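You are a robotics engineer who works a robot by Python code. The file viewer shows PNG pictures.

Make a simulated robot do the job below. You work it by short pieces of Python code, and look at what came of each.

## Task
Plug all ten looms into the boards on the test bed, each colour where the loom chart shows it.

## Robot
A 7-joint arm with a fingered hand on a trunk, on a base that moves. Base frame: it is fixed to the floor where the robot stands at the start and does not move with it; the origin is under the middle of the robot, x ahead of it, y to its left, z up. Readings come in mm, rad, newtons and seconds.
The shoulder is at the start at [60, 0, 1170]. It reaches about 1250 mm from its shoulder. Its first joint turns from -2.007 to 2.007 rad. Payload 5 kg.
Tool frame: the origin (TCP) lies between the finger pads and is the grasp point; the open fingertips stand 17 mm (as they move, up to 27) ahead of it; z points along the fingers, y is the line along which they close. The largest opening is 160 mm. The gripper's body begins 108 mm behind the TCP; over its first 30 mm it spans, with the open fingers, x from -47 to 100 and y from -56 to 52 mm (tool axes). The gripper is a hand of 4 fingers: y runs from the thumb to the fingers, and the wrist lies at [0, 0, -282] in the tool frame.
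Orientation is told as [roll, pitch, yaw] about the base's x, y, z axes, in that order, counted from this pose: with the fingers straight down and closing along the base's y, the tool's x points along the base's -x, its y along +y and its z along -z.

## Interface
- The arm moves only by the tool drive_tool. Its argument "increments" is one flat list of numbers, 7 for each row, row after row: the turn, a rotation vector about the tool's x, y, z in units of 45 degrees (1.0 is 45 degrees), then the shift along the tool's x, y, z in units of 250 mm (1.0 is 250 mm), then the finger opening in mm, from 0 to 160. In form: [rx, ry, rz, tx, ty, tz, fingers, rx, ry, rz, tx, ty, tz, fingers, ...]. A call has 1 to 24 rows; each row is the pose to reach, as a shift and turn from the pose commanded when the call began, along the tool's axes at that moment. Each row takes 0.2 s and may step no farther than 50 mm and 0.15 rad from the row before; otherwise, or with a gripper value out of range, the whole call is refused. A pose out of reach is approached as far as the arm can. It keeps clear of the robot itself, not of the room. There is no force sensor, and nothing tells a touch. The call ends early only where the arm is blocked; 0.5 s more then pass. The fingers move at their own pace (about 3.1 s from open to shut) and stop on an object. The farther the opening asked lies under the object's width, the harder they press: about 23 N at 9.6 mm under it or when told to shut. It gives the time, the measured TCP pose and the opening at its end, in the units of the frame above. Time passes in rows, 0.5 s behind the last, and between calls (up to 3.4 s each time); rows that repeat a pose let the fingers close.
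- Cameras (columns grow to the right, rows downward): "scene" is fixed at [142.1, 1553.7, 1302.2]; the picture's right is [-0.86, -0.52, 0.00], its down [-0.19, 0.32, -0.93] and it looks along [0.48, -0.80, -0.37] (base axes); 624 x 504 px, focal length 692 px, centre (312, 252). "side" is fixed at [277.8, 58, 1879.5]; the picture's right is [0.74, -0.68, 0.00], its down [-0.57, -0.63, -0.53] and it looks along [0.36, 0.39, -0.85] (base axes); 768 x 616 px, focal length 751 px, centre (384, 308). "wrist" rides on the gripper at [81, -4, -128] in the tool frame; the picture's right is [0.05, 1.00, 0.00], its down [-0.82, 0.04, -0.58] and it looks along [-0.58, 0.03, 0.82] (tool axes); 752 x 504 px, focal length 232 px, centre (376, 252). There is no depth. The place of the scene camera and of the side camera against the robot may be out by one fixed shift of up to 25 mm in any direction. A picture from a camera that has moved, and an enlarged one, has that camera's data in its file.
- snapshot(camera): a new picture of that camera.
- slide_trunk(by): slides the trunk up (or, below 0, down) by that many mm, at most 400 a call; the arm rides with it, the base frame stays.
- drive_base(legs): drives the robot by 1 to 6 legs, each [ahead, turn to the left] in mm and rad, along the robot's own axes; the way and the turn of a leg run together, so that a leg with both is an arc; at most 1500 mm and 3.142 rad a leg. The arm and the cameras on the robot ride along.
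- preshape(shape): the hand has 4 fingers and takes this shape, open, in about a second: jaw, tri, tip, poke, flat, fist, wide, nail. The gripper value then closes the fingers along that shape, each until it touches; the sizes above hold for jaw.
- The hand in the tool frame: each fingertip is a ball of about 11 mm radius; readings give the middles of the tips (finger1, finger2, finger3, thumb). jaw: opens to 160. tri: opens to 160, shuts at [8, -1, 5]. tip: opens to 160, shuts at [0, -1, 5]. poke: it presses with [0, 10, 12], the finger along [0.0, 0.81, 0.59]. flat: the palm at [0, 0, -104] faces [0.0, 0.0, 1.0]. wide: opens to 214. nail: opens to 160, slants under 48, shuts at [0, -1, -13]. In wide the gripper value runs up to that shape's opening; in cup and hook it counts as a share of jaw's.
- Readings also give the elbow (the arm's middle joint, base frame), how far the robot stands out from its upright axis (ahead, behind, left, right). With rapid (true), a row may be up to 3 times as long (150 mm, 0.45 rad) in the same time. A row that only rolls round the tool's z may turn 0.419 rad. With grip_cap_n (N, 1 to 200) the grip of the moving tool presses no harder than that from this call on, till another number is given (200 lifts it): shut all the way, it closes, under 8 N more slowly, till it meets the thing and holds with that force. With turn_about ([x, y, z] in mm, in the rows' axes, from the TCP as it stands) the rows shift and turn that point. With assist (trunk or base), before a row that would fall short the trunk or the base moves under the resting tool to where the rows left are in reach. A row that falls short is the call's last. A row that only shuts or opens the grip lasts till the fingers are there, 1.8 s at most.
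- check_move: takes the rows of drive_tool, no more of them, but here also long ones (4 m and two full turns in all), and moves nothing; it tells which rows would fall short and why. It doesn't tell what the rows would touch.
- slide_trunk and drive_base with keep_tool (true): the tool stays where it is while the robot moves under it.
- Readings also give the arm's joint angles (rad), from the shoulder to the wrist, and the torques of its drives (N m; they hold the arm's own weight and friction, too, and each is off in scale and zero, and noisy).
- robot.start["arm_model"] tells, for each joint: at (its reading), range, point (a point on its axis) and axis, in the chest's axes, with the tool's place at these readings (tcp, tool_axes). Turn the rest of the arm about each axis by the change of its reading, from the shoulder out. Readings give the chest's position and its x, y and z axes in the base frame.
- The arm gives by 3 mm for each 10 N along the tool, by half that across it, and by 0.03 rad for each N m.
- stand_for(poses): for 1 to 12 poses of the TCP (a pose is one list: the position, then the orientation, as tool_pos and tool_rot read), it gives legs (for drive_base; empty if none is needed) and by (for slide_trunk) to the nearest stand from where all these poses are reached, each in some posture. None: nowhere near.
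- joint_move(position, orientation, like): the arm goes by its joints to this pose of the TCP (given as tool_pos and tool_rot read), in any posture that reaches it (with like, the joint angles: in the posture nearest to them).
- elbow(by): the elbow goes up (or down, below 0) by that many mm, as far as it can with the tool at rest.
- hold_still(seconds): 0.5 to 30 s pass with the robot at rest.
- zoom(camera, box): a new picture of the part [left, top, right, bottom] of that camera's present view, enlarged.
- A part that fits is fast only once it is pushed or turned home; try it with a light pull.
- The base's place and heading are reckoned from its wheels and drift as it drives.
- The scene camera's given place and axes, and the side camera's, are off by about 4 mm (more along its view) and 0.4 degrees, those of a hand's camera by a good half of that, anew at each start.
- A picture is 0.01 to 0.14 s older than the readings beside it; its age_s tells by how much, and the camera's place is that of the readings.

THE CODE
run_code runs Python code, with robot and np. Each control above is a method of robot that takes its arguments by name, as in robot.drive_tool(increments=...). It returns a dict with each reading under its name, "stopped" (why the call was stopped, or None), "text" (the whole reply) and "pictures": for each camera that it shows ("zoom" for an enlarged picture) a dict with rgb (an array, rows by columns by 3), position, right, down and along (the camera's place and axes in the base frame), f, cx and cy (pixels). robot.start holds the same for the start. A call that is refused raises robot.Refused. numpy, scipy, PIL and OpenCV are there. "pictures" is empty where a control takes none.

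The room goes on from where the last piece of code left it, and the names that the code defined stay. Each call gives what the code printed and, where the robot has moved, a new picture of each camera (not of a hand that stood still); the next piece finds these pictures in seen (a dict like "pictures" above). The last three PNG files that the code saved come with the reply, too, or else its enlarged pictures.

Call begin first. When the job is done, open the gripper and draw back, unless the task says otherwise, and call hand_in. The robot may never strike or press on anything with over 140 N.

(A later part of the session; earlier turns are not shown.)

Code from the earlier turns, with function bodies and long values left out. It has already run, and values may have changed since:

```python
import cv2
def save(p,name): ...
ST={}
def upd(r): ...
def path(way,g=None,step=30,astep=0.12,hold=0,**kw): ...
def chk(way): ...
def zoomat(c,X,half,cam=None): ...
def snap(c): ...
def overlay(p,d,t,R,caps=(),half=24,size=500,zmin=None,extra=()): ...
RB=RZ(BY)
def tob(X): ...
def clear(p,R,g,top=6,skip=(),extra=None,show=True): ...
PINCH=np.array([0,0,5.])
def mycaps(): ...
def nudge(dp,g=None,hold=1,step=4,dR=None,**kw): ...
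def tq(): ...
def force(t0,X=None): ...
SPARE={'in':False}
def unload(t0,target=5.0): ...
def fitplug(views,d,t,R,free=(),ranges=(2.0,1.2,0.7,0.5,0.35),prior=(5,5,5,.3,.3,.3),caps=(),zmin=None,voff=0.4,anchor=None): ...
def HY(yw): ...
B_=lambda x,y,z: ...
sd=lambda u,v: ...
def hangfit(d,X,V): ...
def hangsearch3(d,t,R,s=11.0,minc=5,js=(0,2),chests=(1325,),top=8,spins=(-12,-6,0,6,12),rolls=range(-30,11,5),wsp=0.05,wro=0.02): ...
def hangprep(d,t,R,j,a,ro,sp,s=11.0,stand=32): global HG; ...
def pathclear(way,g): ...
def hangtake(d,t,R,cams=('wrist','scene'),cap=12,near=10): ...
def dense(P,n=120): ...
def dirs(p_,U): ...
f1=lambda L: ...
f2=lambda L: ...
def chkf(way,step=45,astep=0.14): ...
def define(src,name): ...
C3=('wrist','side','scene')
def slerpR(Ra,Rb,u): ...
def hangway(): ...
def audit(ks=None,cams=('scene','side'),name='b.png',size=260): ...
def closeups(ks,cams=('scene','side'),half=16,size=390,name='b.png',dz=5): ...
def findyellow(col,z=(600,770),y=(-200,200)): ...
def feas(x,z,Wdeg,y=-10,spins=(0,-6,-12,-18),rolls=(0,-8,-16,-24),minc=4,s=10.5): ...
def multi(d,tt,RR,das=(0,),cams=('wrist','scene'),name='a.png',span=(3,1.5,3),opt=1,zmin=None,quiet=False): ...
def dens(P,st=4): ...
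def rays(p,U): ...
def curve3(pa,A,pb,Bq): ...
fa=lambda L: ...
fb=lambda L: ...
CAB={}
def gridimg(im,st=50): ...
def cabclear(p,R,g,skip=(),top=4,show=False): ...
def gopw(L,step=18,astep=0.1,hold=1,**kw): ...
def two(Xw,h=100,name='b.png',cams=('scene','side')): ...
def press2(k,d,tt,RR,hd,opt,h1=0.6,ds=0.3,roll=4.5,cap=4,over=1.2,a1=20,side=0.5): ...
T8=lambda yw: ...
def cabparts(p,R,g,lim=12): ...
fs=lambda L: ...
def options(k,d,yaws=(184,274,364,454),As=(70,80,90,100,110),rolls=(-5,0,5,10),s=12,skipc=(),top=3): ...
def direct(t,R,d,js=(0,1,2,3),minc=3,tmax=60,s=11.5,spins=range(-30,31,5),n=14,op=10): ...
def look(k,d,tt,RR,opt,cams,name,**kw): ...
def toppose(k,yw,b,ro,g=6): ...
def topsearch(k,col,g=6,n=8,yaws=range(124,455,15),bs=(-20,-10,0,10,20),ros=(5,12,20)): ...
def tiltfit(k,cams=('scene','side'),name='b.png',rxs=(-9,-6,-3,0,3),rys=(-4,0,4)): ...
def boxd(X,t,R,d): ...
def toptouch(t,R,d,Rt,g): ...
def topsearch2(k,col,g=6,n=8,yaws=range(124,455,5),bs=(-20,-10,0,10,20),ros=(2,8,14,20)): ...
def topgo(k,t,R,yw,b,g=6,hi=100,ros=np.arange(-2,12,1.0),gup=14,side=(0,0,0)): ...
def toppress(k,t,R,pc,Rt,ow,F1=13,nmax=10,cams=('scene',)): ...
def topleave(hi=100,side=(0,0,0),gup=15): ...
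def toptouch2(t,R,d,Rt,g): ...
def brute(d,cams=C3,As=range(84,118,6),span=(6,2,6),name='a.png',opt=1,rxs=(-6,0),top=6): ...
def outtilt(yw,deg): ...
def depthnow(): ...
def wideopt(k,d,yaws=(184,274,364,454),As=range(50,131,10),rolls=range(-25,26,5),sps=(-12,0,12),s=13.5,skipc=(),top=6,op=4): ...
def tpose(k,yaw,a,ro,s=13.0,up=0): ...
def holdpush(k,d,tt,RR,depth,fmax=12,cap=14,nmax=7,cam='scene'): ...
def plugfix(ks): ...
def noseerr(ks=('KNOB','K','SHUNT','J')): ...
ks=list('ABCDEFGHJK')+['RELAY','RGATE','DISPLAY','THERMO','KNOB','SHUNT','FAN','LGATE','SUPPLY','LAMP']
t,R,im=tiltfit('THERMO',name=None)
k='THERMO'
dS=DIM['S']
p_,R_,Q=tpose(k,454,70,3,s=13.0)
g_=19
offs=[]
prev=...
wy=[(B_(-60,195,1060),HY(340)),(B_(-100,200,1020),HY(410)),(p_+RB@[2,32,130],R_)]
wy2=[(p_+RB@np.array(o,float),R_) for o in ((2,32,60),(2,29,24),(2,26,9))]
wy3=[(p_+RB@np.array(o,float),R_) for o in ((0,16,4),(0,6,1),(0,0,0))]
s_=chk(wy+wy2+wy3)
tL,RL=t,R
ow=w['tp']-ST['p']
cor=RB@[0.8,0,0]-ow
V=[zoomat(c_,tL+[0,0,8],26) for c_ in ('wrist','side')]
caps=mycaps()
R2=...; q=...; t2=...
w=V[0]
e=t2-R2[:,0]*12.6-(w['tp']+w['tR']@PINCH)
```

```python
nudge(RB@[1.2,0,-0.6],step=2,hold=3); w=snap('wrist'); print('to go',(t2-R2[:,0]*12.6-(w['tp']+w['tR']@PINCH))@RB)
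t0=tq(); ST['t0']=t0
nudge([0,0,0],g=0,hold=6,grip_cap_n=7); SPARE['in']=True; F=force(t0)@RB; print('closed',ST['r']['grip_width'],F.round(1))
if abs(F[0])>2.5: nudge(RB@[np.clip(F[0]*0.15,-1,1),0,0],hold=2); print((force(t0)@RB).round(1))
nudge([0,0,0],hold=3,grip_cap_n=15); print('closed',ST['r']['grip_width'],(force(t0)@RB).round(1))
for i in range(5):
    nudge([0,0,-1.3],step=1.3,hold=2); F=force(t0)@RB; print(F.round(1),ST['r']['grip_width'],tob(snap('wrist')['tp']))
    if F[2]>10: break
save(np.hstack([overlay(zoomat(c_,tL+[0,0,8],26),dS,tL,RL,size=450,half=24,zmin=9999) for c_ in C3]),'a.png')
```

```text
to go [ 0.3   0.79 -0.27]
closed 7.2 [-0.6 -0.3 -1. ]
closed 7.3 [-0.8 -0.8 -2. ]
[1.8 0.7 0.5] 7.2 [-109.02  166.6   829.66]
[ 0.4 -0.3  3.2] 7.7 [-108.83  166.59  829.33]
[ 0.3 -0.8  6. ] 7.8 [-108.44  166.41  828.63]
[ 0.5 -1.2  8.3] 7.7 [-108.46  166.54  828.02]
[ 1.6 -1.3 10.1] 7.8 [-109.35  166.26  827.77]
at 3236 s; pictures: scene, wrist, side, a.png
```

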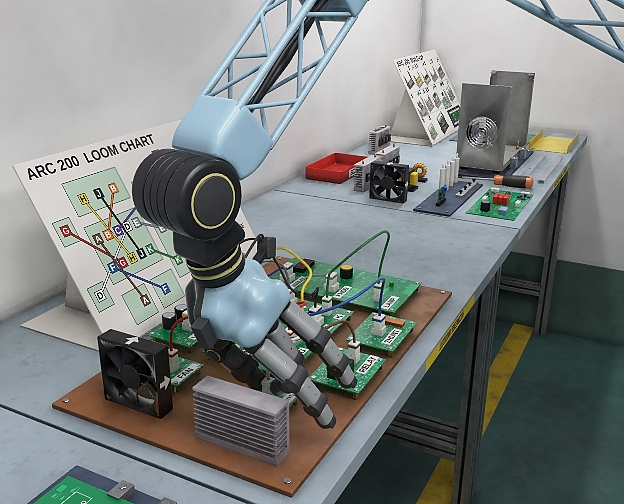

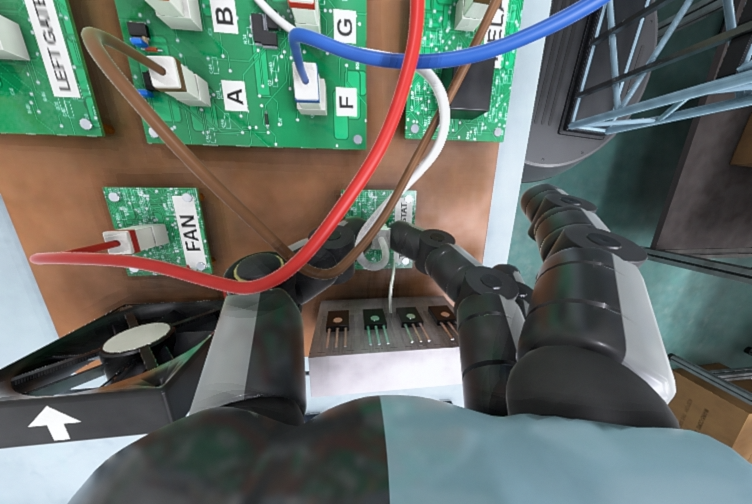

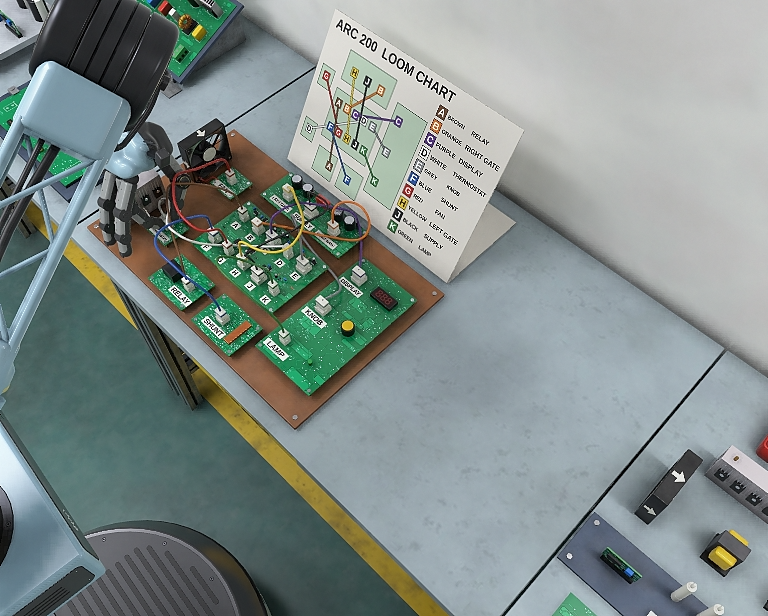

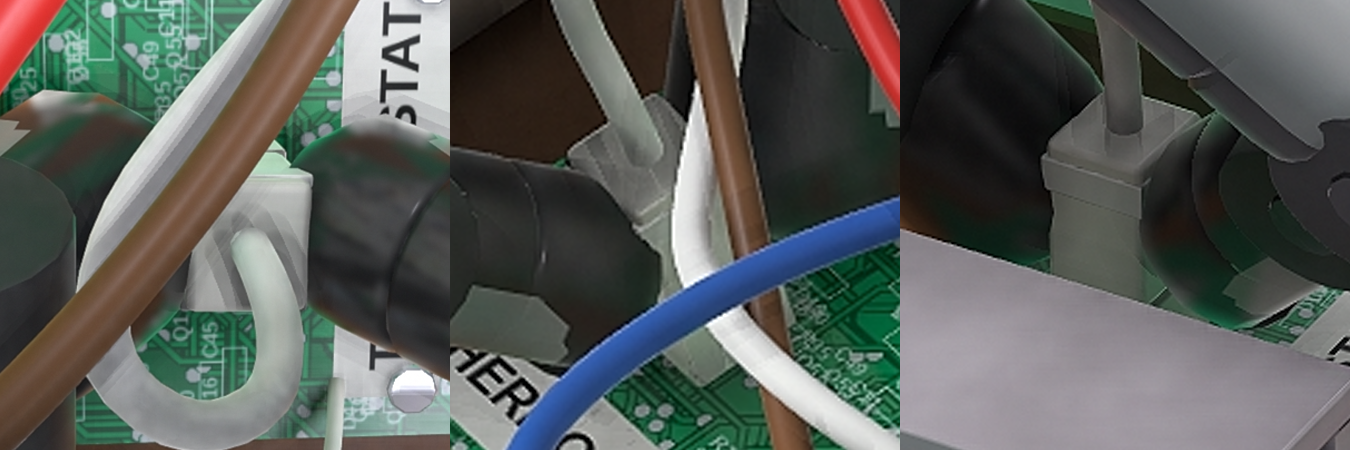

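```python
nudge([0,0,-1.3],step=1.3,hold=3); print((force(t0)@RB).round(1))
print('unload',unload(t0,target=2).round(1))
nudge([0,0,0],g=19,hold=3,grip_cap_n=200); SPARE['in']=False
w=snap('wrist'); print(tob(w['tp']),tob(ST['p']),tob(p_))
out=[(p_+RB@np.array(o,float),R_) for o in ((0.8,0,0),(0.8,6,1),(0.8,16,4),(2,26,9),(2,29,24),(2,32,60),(2,32,130))]
s_=chk(out); assert s_.startswith('every'),s_
path(out[:4],step=4); path(out[4:],step=12,hold=1)
wy=[(B_(-100,205,1030),HY(410)),(B_(-60,200,1075),HY(340)),(B_(-10,195,1085),HY(274))]
s_=chk(wy); print(s_[:100]); assert s_.startswith('every')
path(wy,step=30,astep=0.14,hold=1)
t,R,im=tiltfit('THERMO',name=None)
closeups(['THERMO','RELAY','A','F'],cams=('scene',),half=14,size=460,name='a.png',dz=4)
```

```text
[ 0.4 -1.7 13.4]
unload [ 0.3 -0.7  2.9]
[-109.71  166.62  827.61] [-110.06  166.75  827.6 ] [-108.4   166.63  830.52]
every row is in reach
fingertips at the last pose, as now bent (base frame): [[780.0, 1040.0, 1103.0
THERMO [-0.26 -0.07  0.1 ] [-2.9 -0.2 -2.2] [0.84, 0.41] top [-0.3   0.83 17.98]
at 3250 s; pictures: scene, wrist, side, a.png
```

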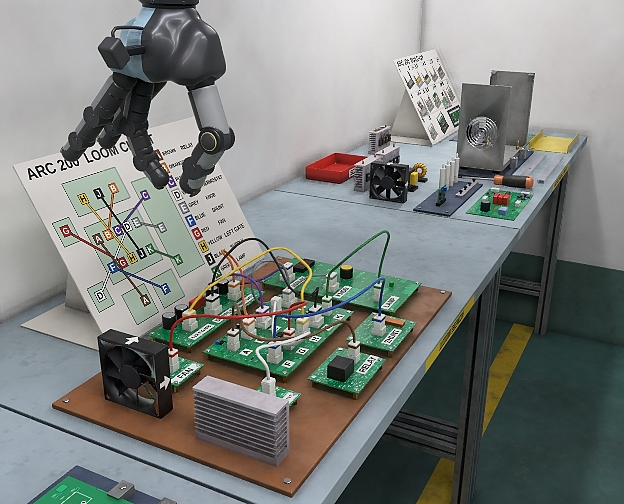

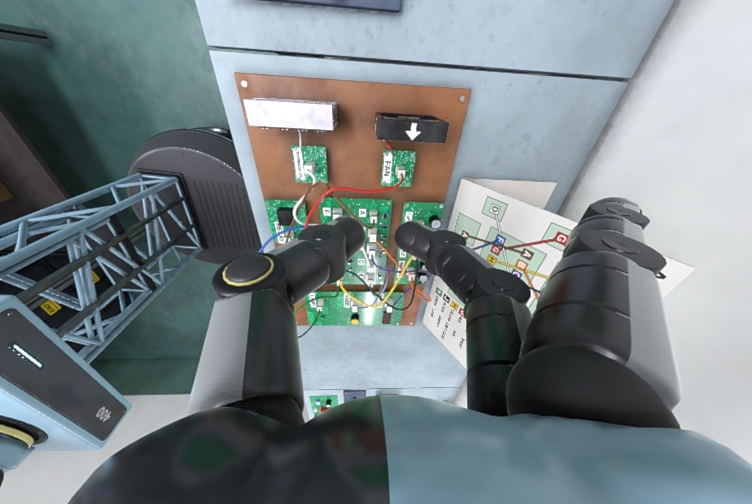

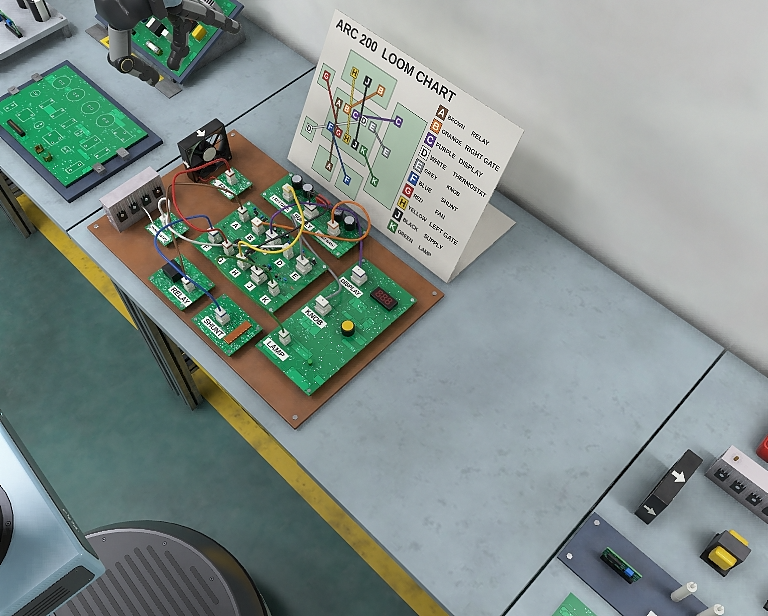

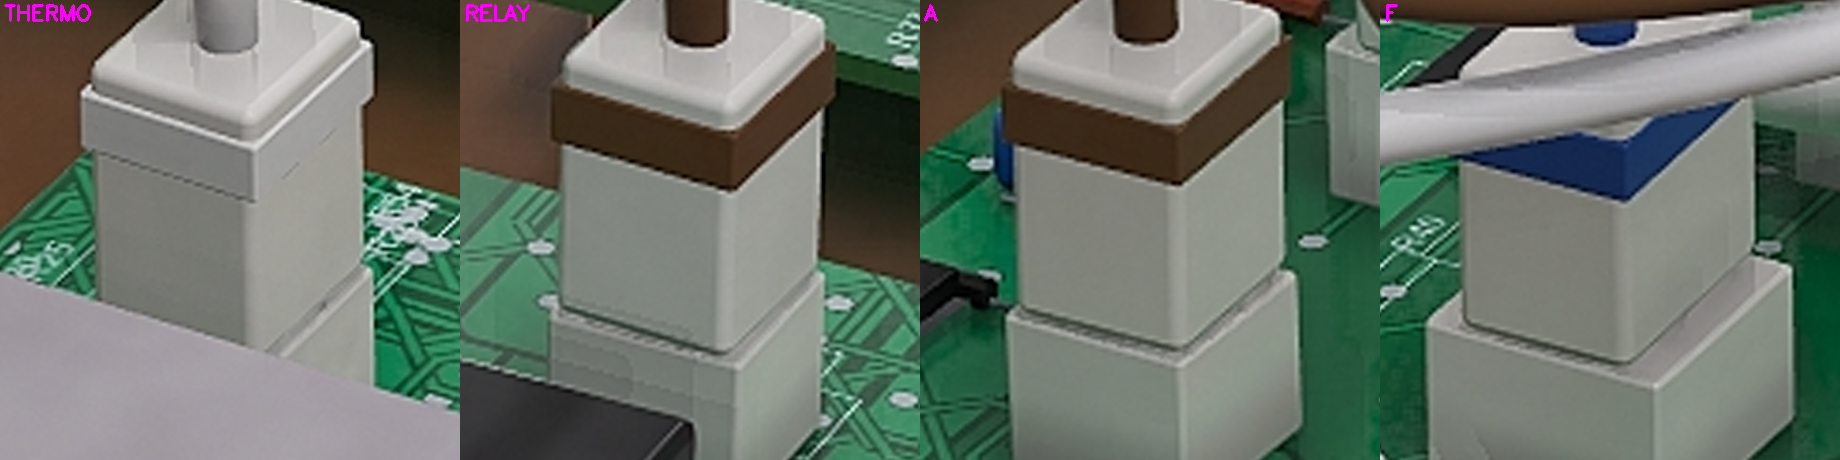

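```python
Rv=outtilt(364,12); pv=B_(-222,160,838)
wy=[(B_(-120,190,1060),HY(330)),(B_(-222,165,960),Rv),(pv,Rv)]
s_=chk(wy); m=pathclear(wy,60); print(s_[:200],m,cabclear(pv,Rv,60)[0]); assert s_.startswith('every') and m[0]>8
path(wy,g=60,step=25,astep=0.13,hold=3); print(ST['q'])
t,R,im=tiltfit('THERMO',cams=('wrist','scene'),name='b.png',rxs=(-4,-2,0,2),rys=(-2,0,2))
closeups(['THERMO','FAN','A'],cams=('wrist',),half=16,size=560,name='a.png',dz=4)
```

```text
every row is in reach
fingertips at the last pose, as now bent (base frame): [[411.0, 1068.0, 849.0], [452.0, 969.0, 833.0], [469.0, 1075.0, 863.0], [455.0, 927.0, 833.0]] (24.4, 'hs', 'sp-30') (47.6, 'blue', 'tprox', (-175, 63, 916))
[-0.75  0.59  0.14  2.25 -1.03  0.23  0.19]
THERMO [-0.32  0.43 -0.1 ] [ 0.3 -0.1 -1.6] [0.86, 0.84] top [-0.36  0.33 17.8 ]
at 3255 s; pictures: scene, wrist, side, b.png, a.png
```

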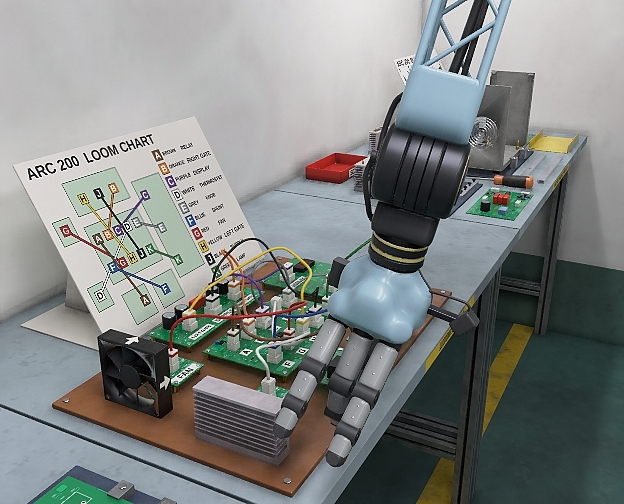

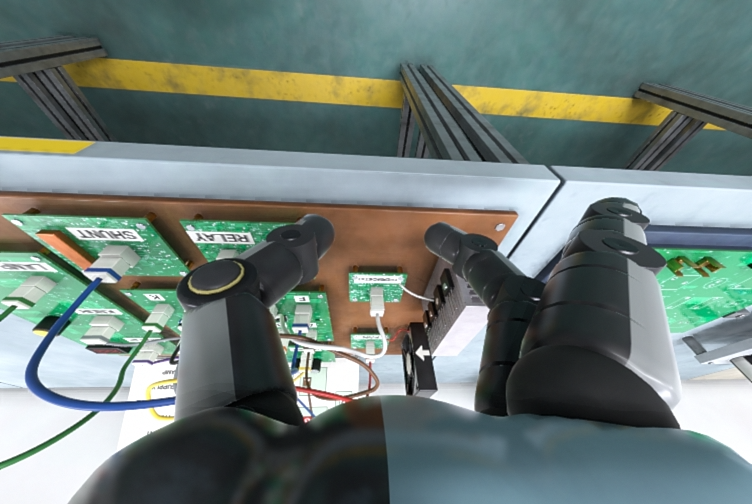

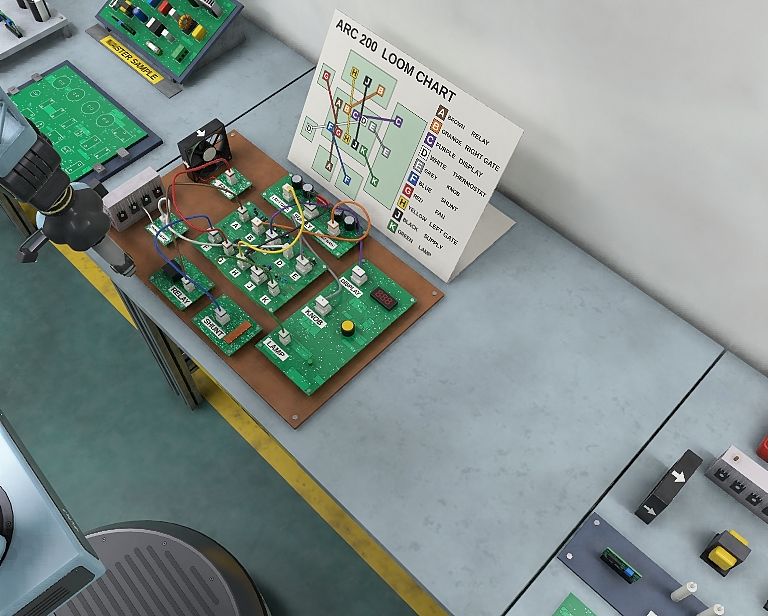

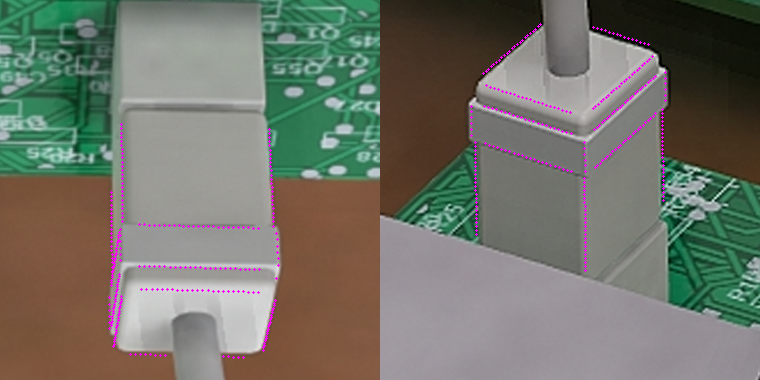

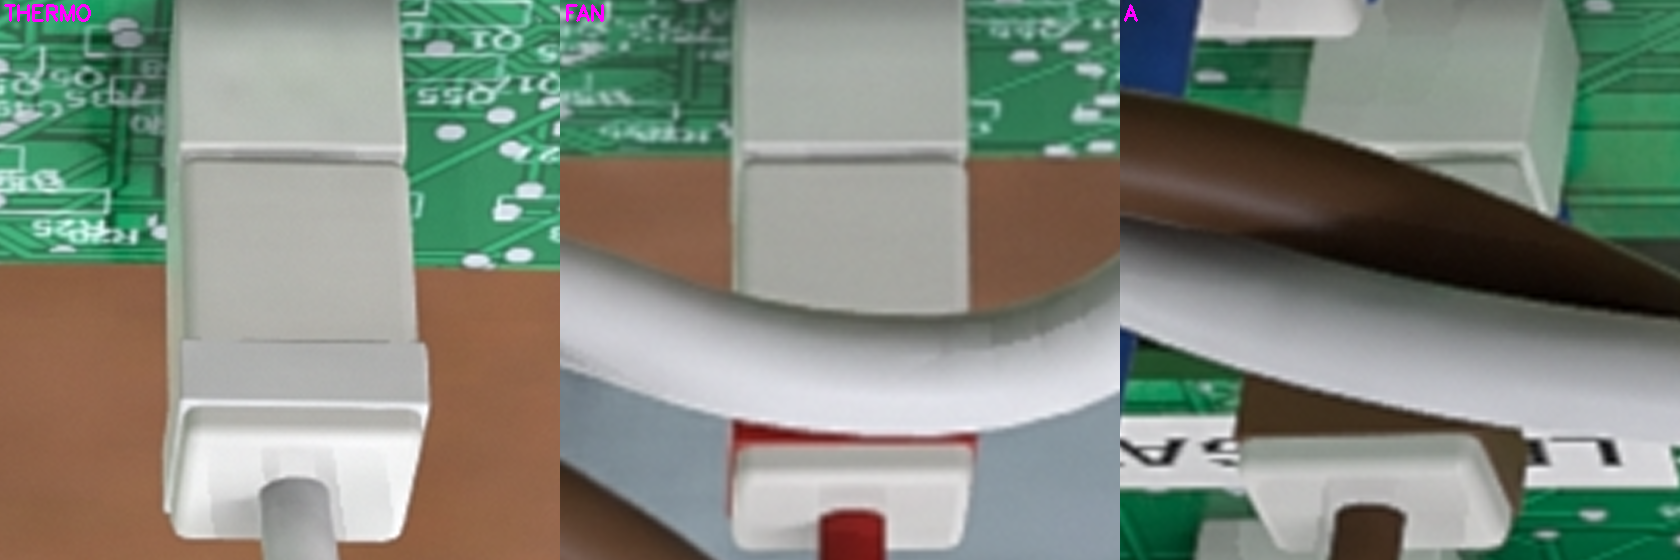

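```python
wy=[(B_(-222,165,960),Rv),(B_(-150,230,1075),HY(330)),(B_(-110,300,1130),HY(290))]
s_=chk(wy); m=pathclear(wy,60); print(s_[:60],m); assert s_.startswith('every') and m[0]>8
path(wy,step=25,astep=0.13,hold=1); print(ST['q'])
upd(robot.hold_still(seconds=30))
o=audit(ks,('side','scene'),name=None)
ch=robot.zoom(camera='side',box=[285,5,530,285])['pictures']['zoom']['rgb']
bd=robot.zoom(camera='side',box=[130,150,420,400])['pictures']['zoom']['rgb']
save(ch,'a.png'); save(bd,'b.png')
s0=robot.start['pictures']
save(np.vstack([np.hstack([cv2.resize(s0[c]['rgb'],(768,616)),cv2.resize(snap(c)['rgb'],(768,616))]) for c in ('side','scene')]),'c.png')
```

```text
every row is in reach
fingertips at the last pose, as now be (29.9, 'hs', 'sp-30')
[-0.6   0.52  0.37  1.52 -0.23  1.1   0.67]
A        brown   [-0.12  0.01 -0.21] [ 0.  -1.4  2.5] [0.92, 0.91]
B        orange  [-0.07  0.21 -0.3 ] [-0.1 -0.3  0.6] [0.95, 0.77]
C        purple  [ 0.09  0.36 -0.2 ] [0.3 0.3 0.4] [0.8, 0.76]
D        white   [ 0.12  0.05 -0.25] [ 0.7 -0.   0.6] [0.53, 0.68]
E        grey    [ 0.09  0.06 -0.31] [-0.2 -0.5  0.5] [0.9, 0.74]
F        blue    [-0.08  0.1  -0.31] [-0.  -0.1  0.9] [0.73, 0.68]
G        red     [-0.02  0.03 -0.25] [ 0.1 -0.2  0.4] [0.92, 0.72]
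H        yellow  [ 0.11  0.15 -0.37] [-0.4 -0.8 -1. ] [0.45, 0.86]
J        black   [-0.09  0.17 -0.27] [ 0.1 -0.4  0.1] [0.81, 0.66]
K        green   [-0.04 -0.11 -0.31] [-0.3 -0.3  0.8] [0.9, 0.94]
RELAY    brown   [-0.26  0.14 -0.34] [-0.1  0.2 -2.7] [0.71, 0.86]
RGATE    orange  [ 0.09  0.19 -0.29] [-0.1 -0.2 -0.4] [0.85, 0.95]
DISPLAY  purple  [-0.28 -0.23 -0.25] [-0.1  0.1  1. ] [0.92, 0.71]
THERMO   white   [-0.2   0.18 -0.2 ] [ 0.2  0.1 -1.5] [0.52, 0.85]
KNOB     grey    [-0.08  0.1  -0.34] [-0.1 -0.2  0.4] [0.89, 0.77]
SHUNT    blue    [-0.09  0.32 -0.36] [ 0.1 -0.  -0.7] [0.78, 0.82]
FAN      red     [-0.11 -0.08 -0.37] [-0.2 -0.2  1. ] [0.94, 0.64]
LGATE    yellow  [-0.03  0.32 -0.38] [-0.  -0.1  0.4] [0.76, 0.62]
SUPPLY   black   [-0.15  0.   -0.31] [0.1 0.  0.3] [0.77, 0.92]
LAMP     green   [-0.15  0.   -0.35] [-0.   0.5 -0.5] [0.79, 0.59]
at 3289 s; pictures: scene, wrist, side, a.png, b.png, c.png
```

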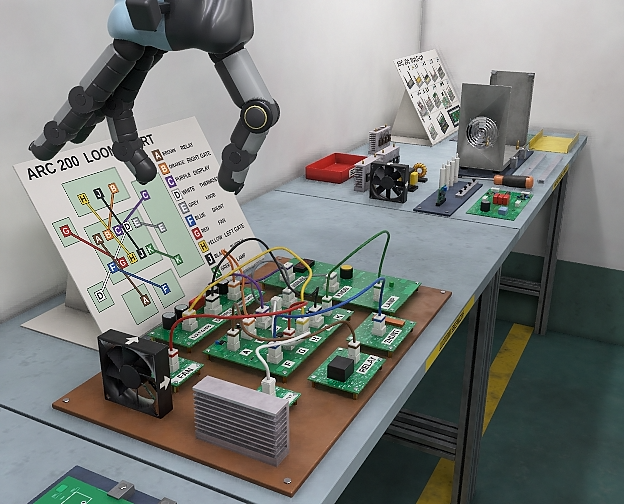

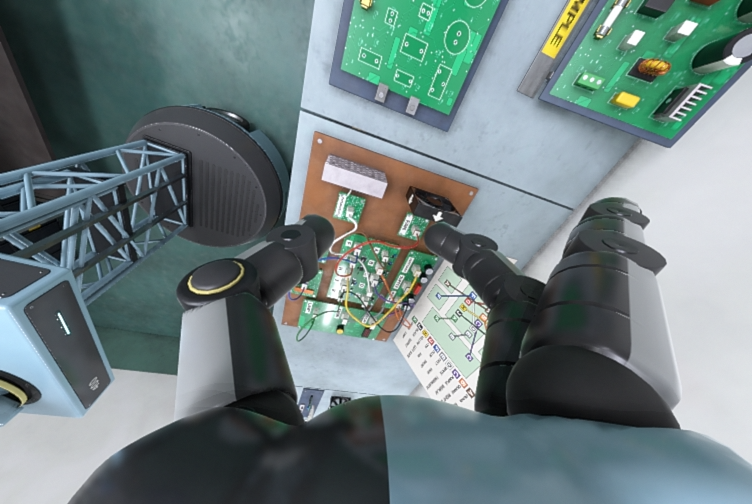

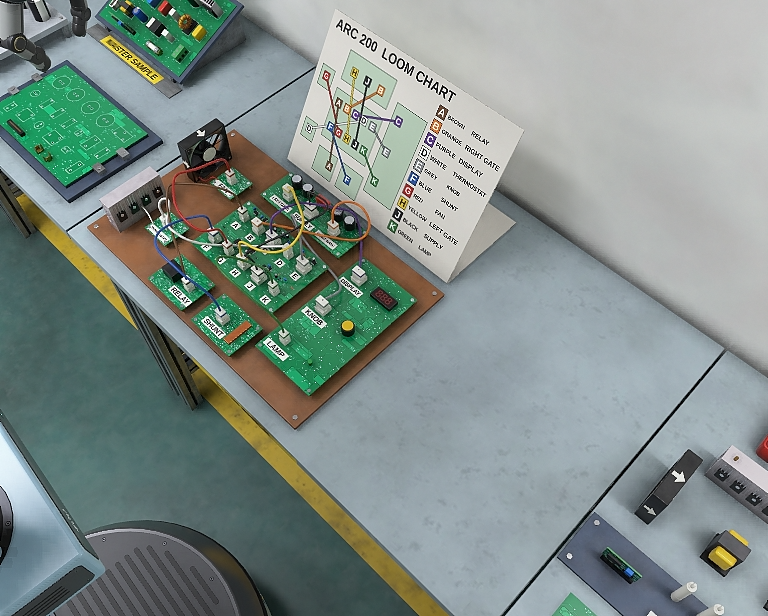

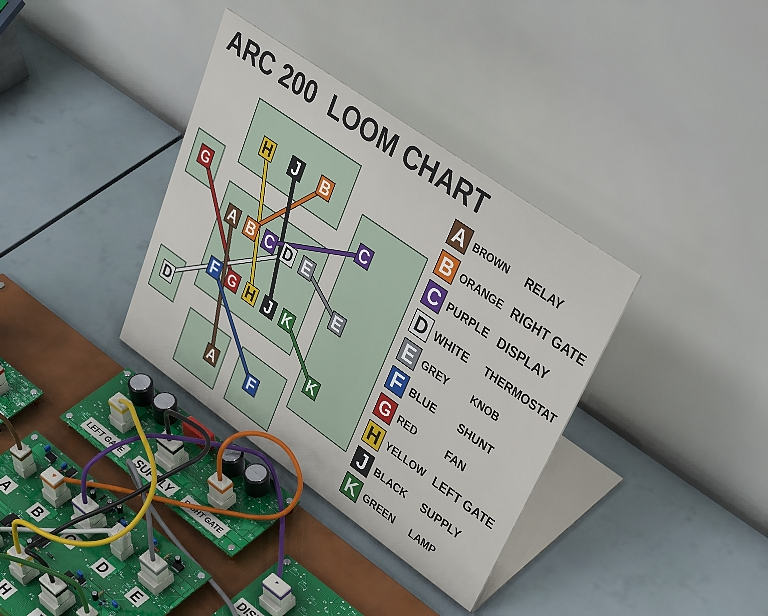

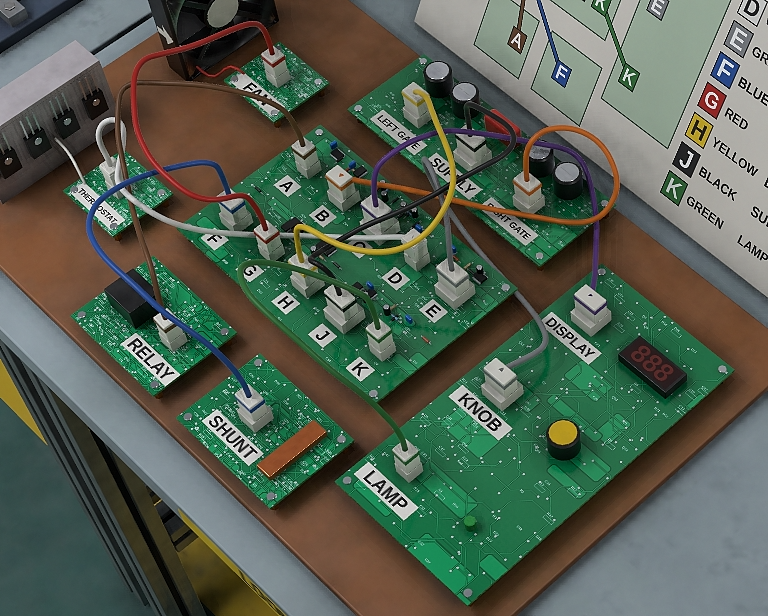

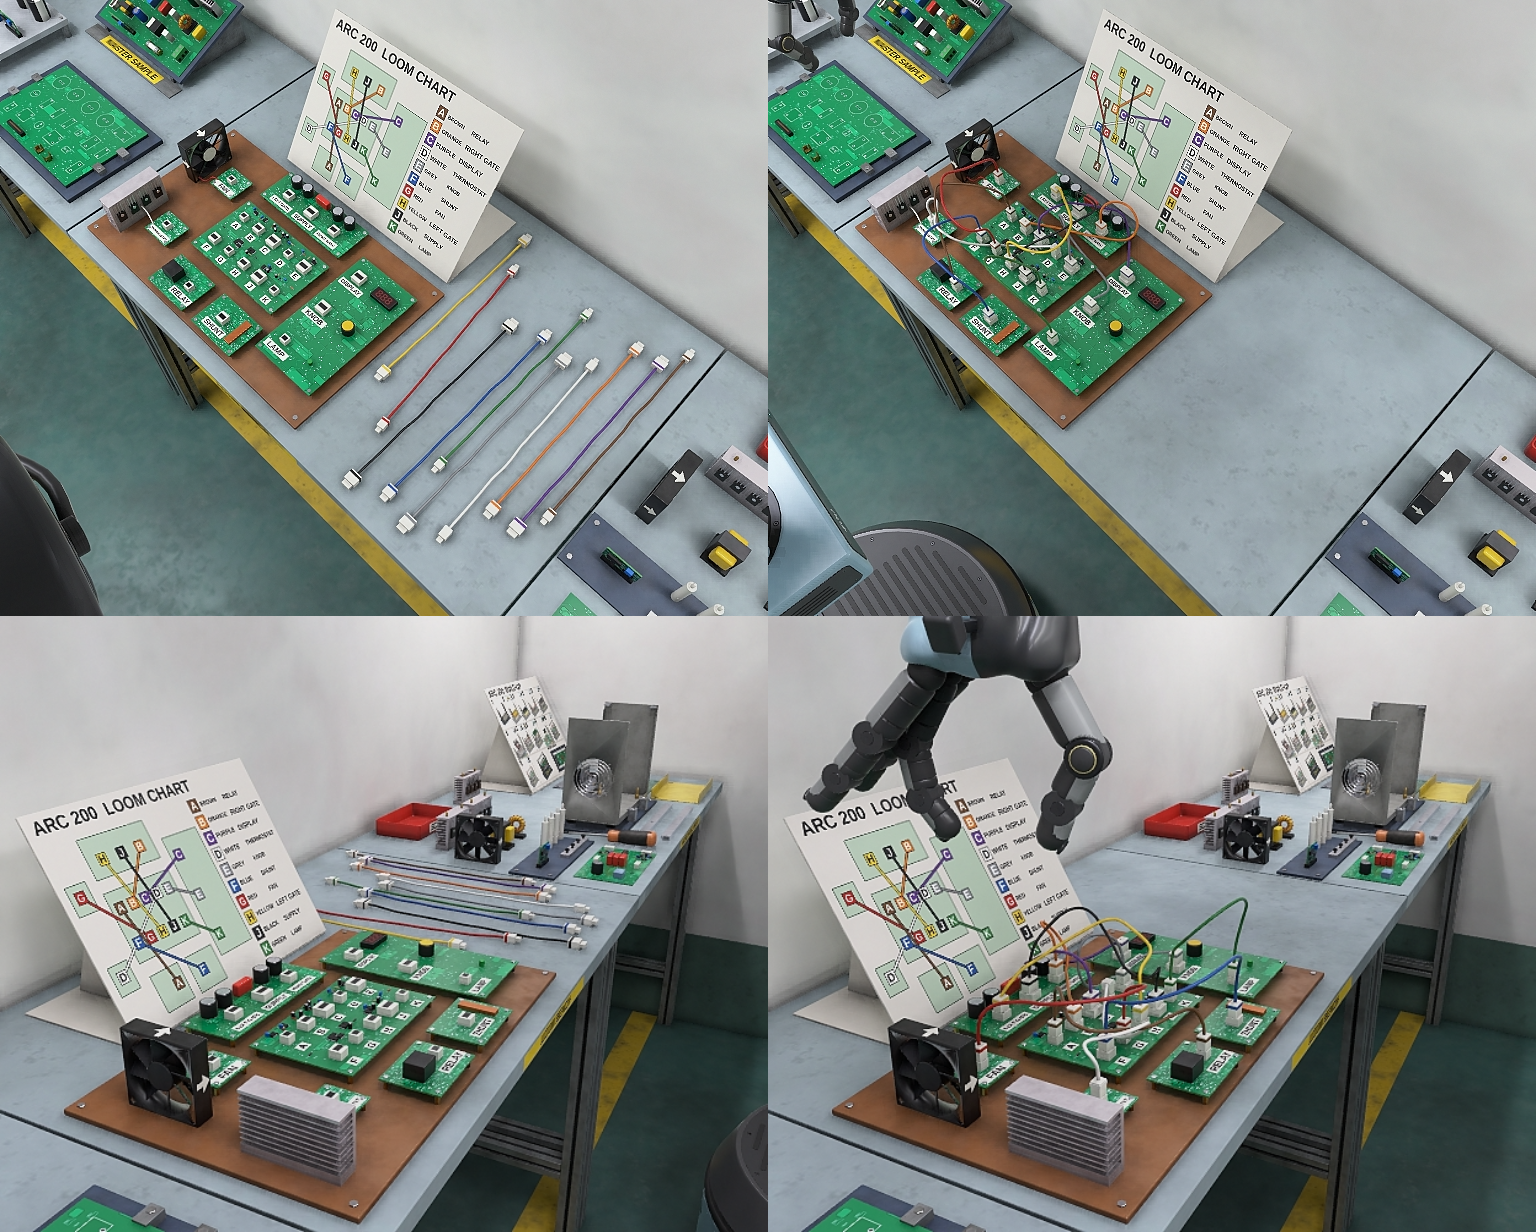

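```python
wy=[(B_(-190,310,1150),HY(290))]
s_=chk(wy); m=pathclear(wy,150); print(s_[:60],m); assert s_.startswith('every') and m[0]>50
path(wy,g=150,step=25,hold=10,grip_cap_n=200); print(ST['r']['grip_width'],tob(ST['p']))
o=audit(ks,('side','scene'),name=None)
```

```text
every row is in reach
fingertips at the last pose, as now be (250.9, 'fan', 'fnail')
150.9 [-189.29  310.05 1150.8 ]
A        brown   [-0.03 -0.02 -0.19] [-0.1 -1.5  2.5] [0.92, 0.9]
B        orange  [-0.07  0.23 -0.29] [-0.1 -0.3  0.6] [0.98, 0.75]
C        purple  [ 0.05  0.28 -0.19] [0.2 0.4 0.4] [0.76, 0.76]
D        white   [ 0.13  0.01 -0.25] [ 0.5 -0.1  0.2] [0.51, 0.71]
E        grey    [ 0.08  0.05 -0.31] [-0.2 -0.4  0.5] [0.93, 0.75]
F        blue    [-0.07  0.12 -0.31] [ 0.  -0.1  0.8] [0.7, 0.67]
G        red     [-0.02  0.02 -0.25] [ 0.  -0.2  0.5] [0.91, 0.74]
H        yellow  [ 0.1   0.2  -0.37] [-0.2 -0.7 -1.3] [0.43, 0.87]
J        black   [-0.09  0.18 -0.27] [ 0.1 -0.4  0.1] [0.78, 0.63]
K        green   [-0.03 -0.12 -0.31] [-0.4 -0.3  0.8] [0.87, 0.92]
RELAY    brown   [-0.27  0.15 -0.35] [-0.1  0.2 -2.8] [0.71, 0.86]
RGATE    orange  [ 0.07  0.13 -0.3 ] [-0.2 -0.2 -0.3] [0.82, 0.98]
DISPLAY  purple  [-0.26 -0.26 -0.24] [-0.2  0.1  0.9] [0.92, 0.76]
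THERMO   white   [-0.2   0.22 -0.23] [ 0.4  0.2 -1.7] [0.47, 0.82]
KNOB     grey    [-0.09  0.11 -0.34] [-0.  -0.2  0.4] [0.88, 0.78]
SHUNT    blue    [-0.09  0.33 -0.36] [ 0.1 -0.1 -0.8] [0.76, 0.84]
FAN      red     [-0.12 -0.06 -0.38] [-0.1 -0.2  1. ] [0.92, 0.63]
LGATE    yellow  [-0.09  0.2  -0.45] [-0.1 -0.2  0.3] [0.68, 0.53]
SUPPLY   black   [-0.15  0.01 -0.3 ] [0.2 0.  0.3] [0.76, 0.91]
LAMP     green   [-0.16  0.01 -0.35] [-0.   0.5 -0.6] [0.8, 0.62]
at 3292 s; pictures: scene, wrist, side, 8088_zoom.png, 8089_zoom.png, 8090_zoom.png
```

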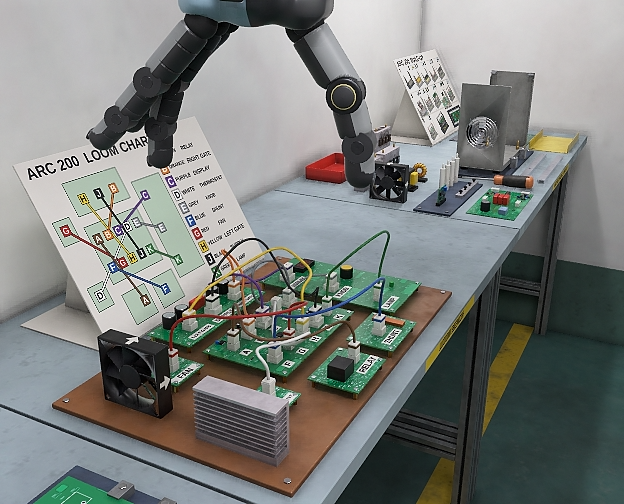

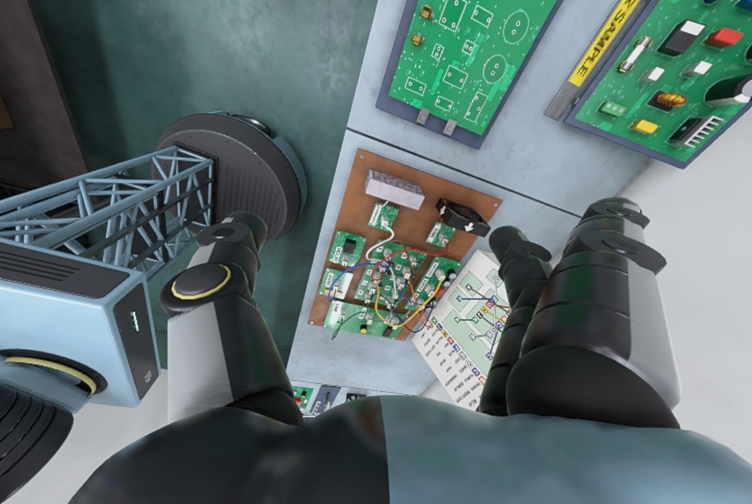

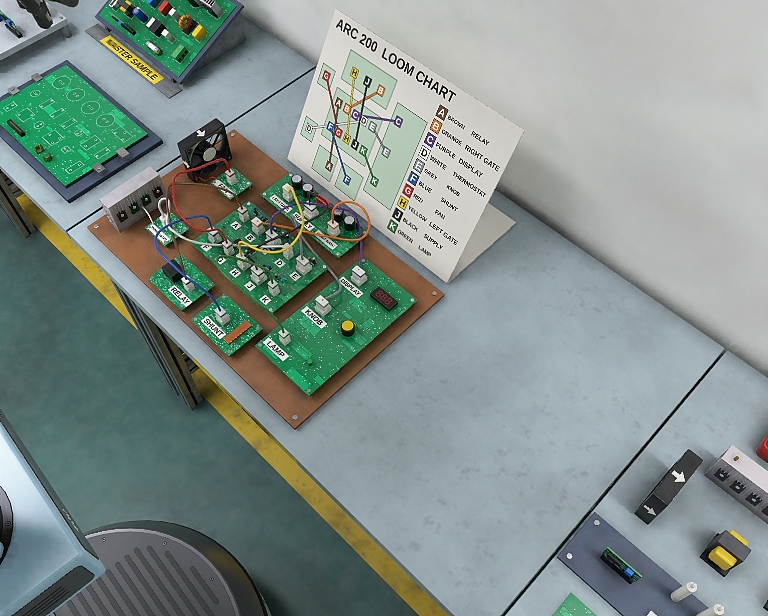

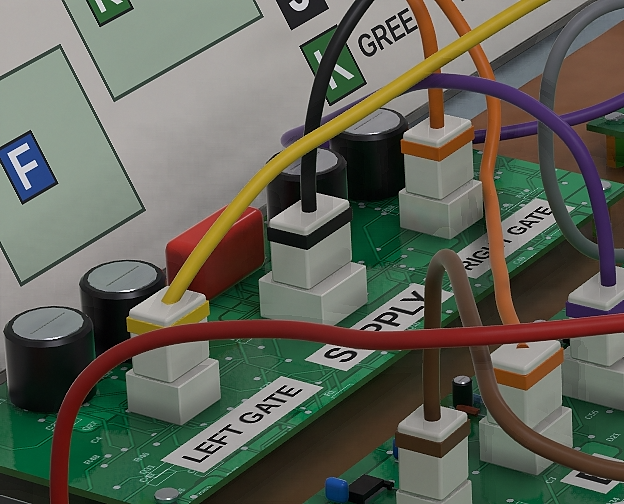

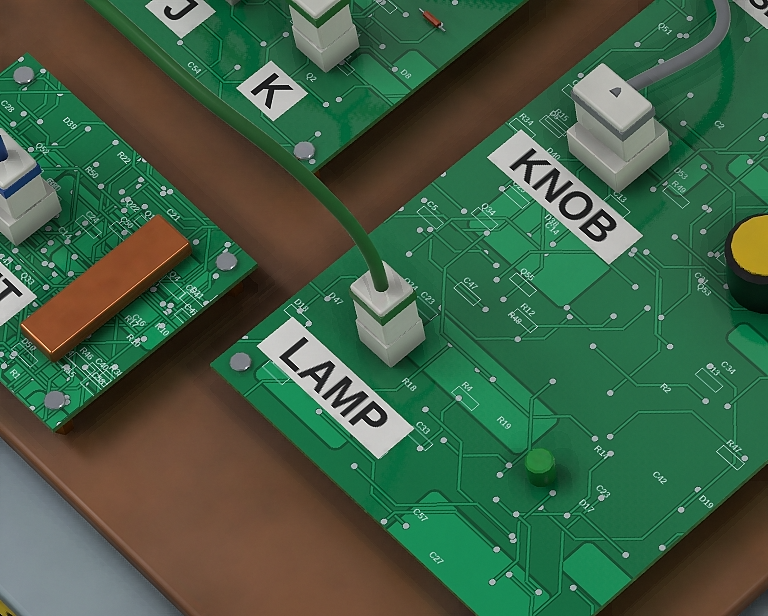

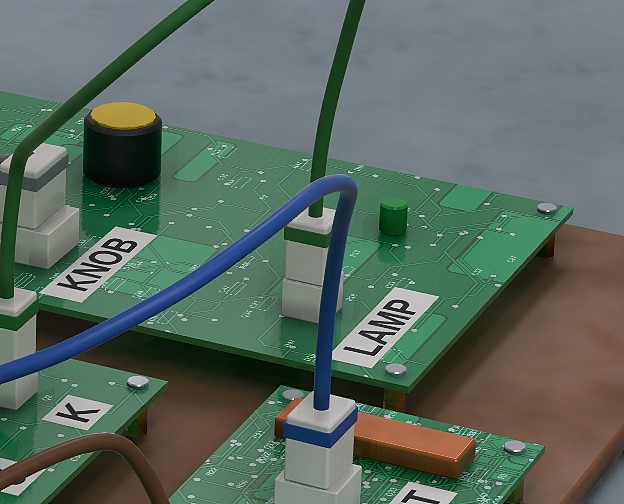

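Request:
hand_in()

```text
Handed in.
```

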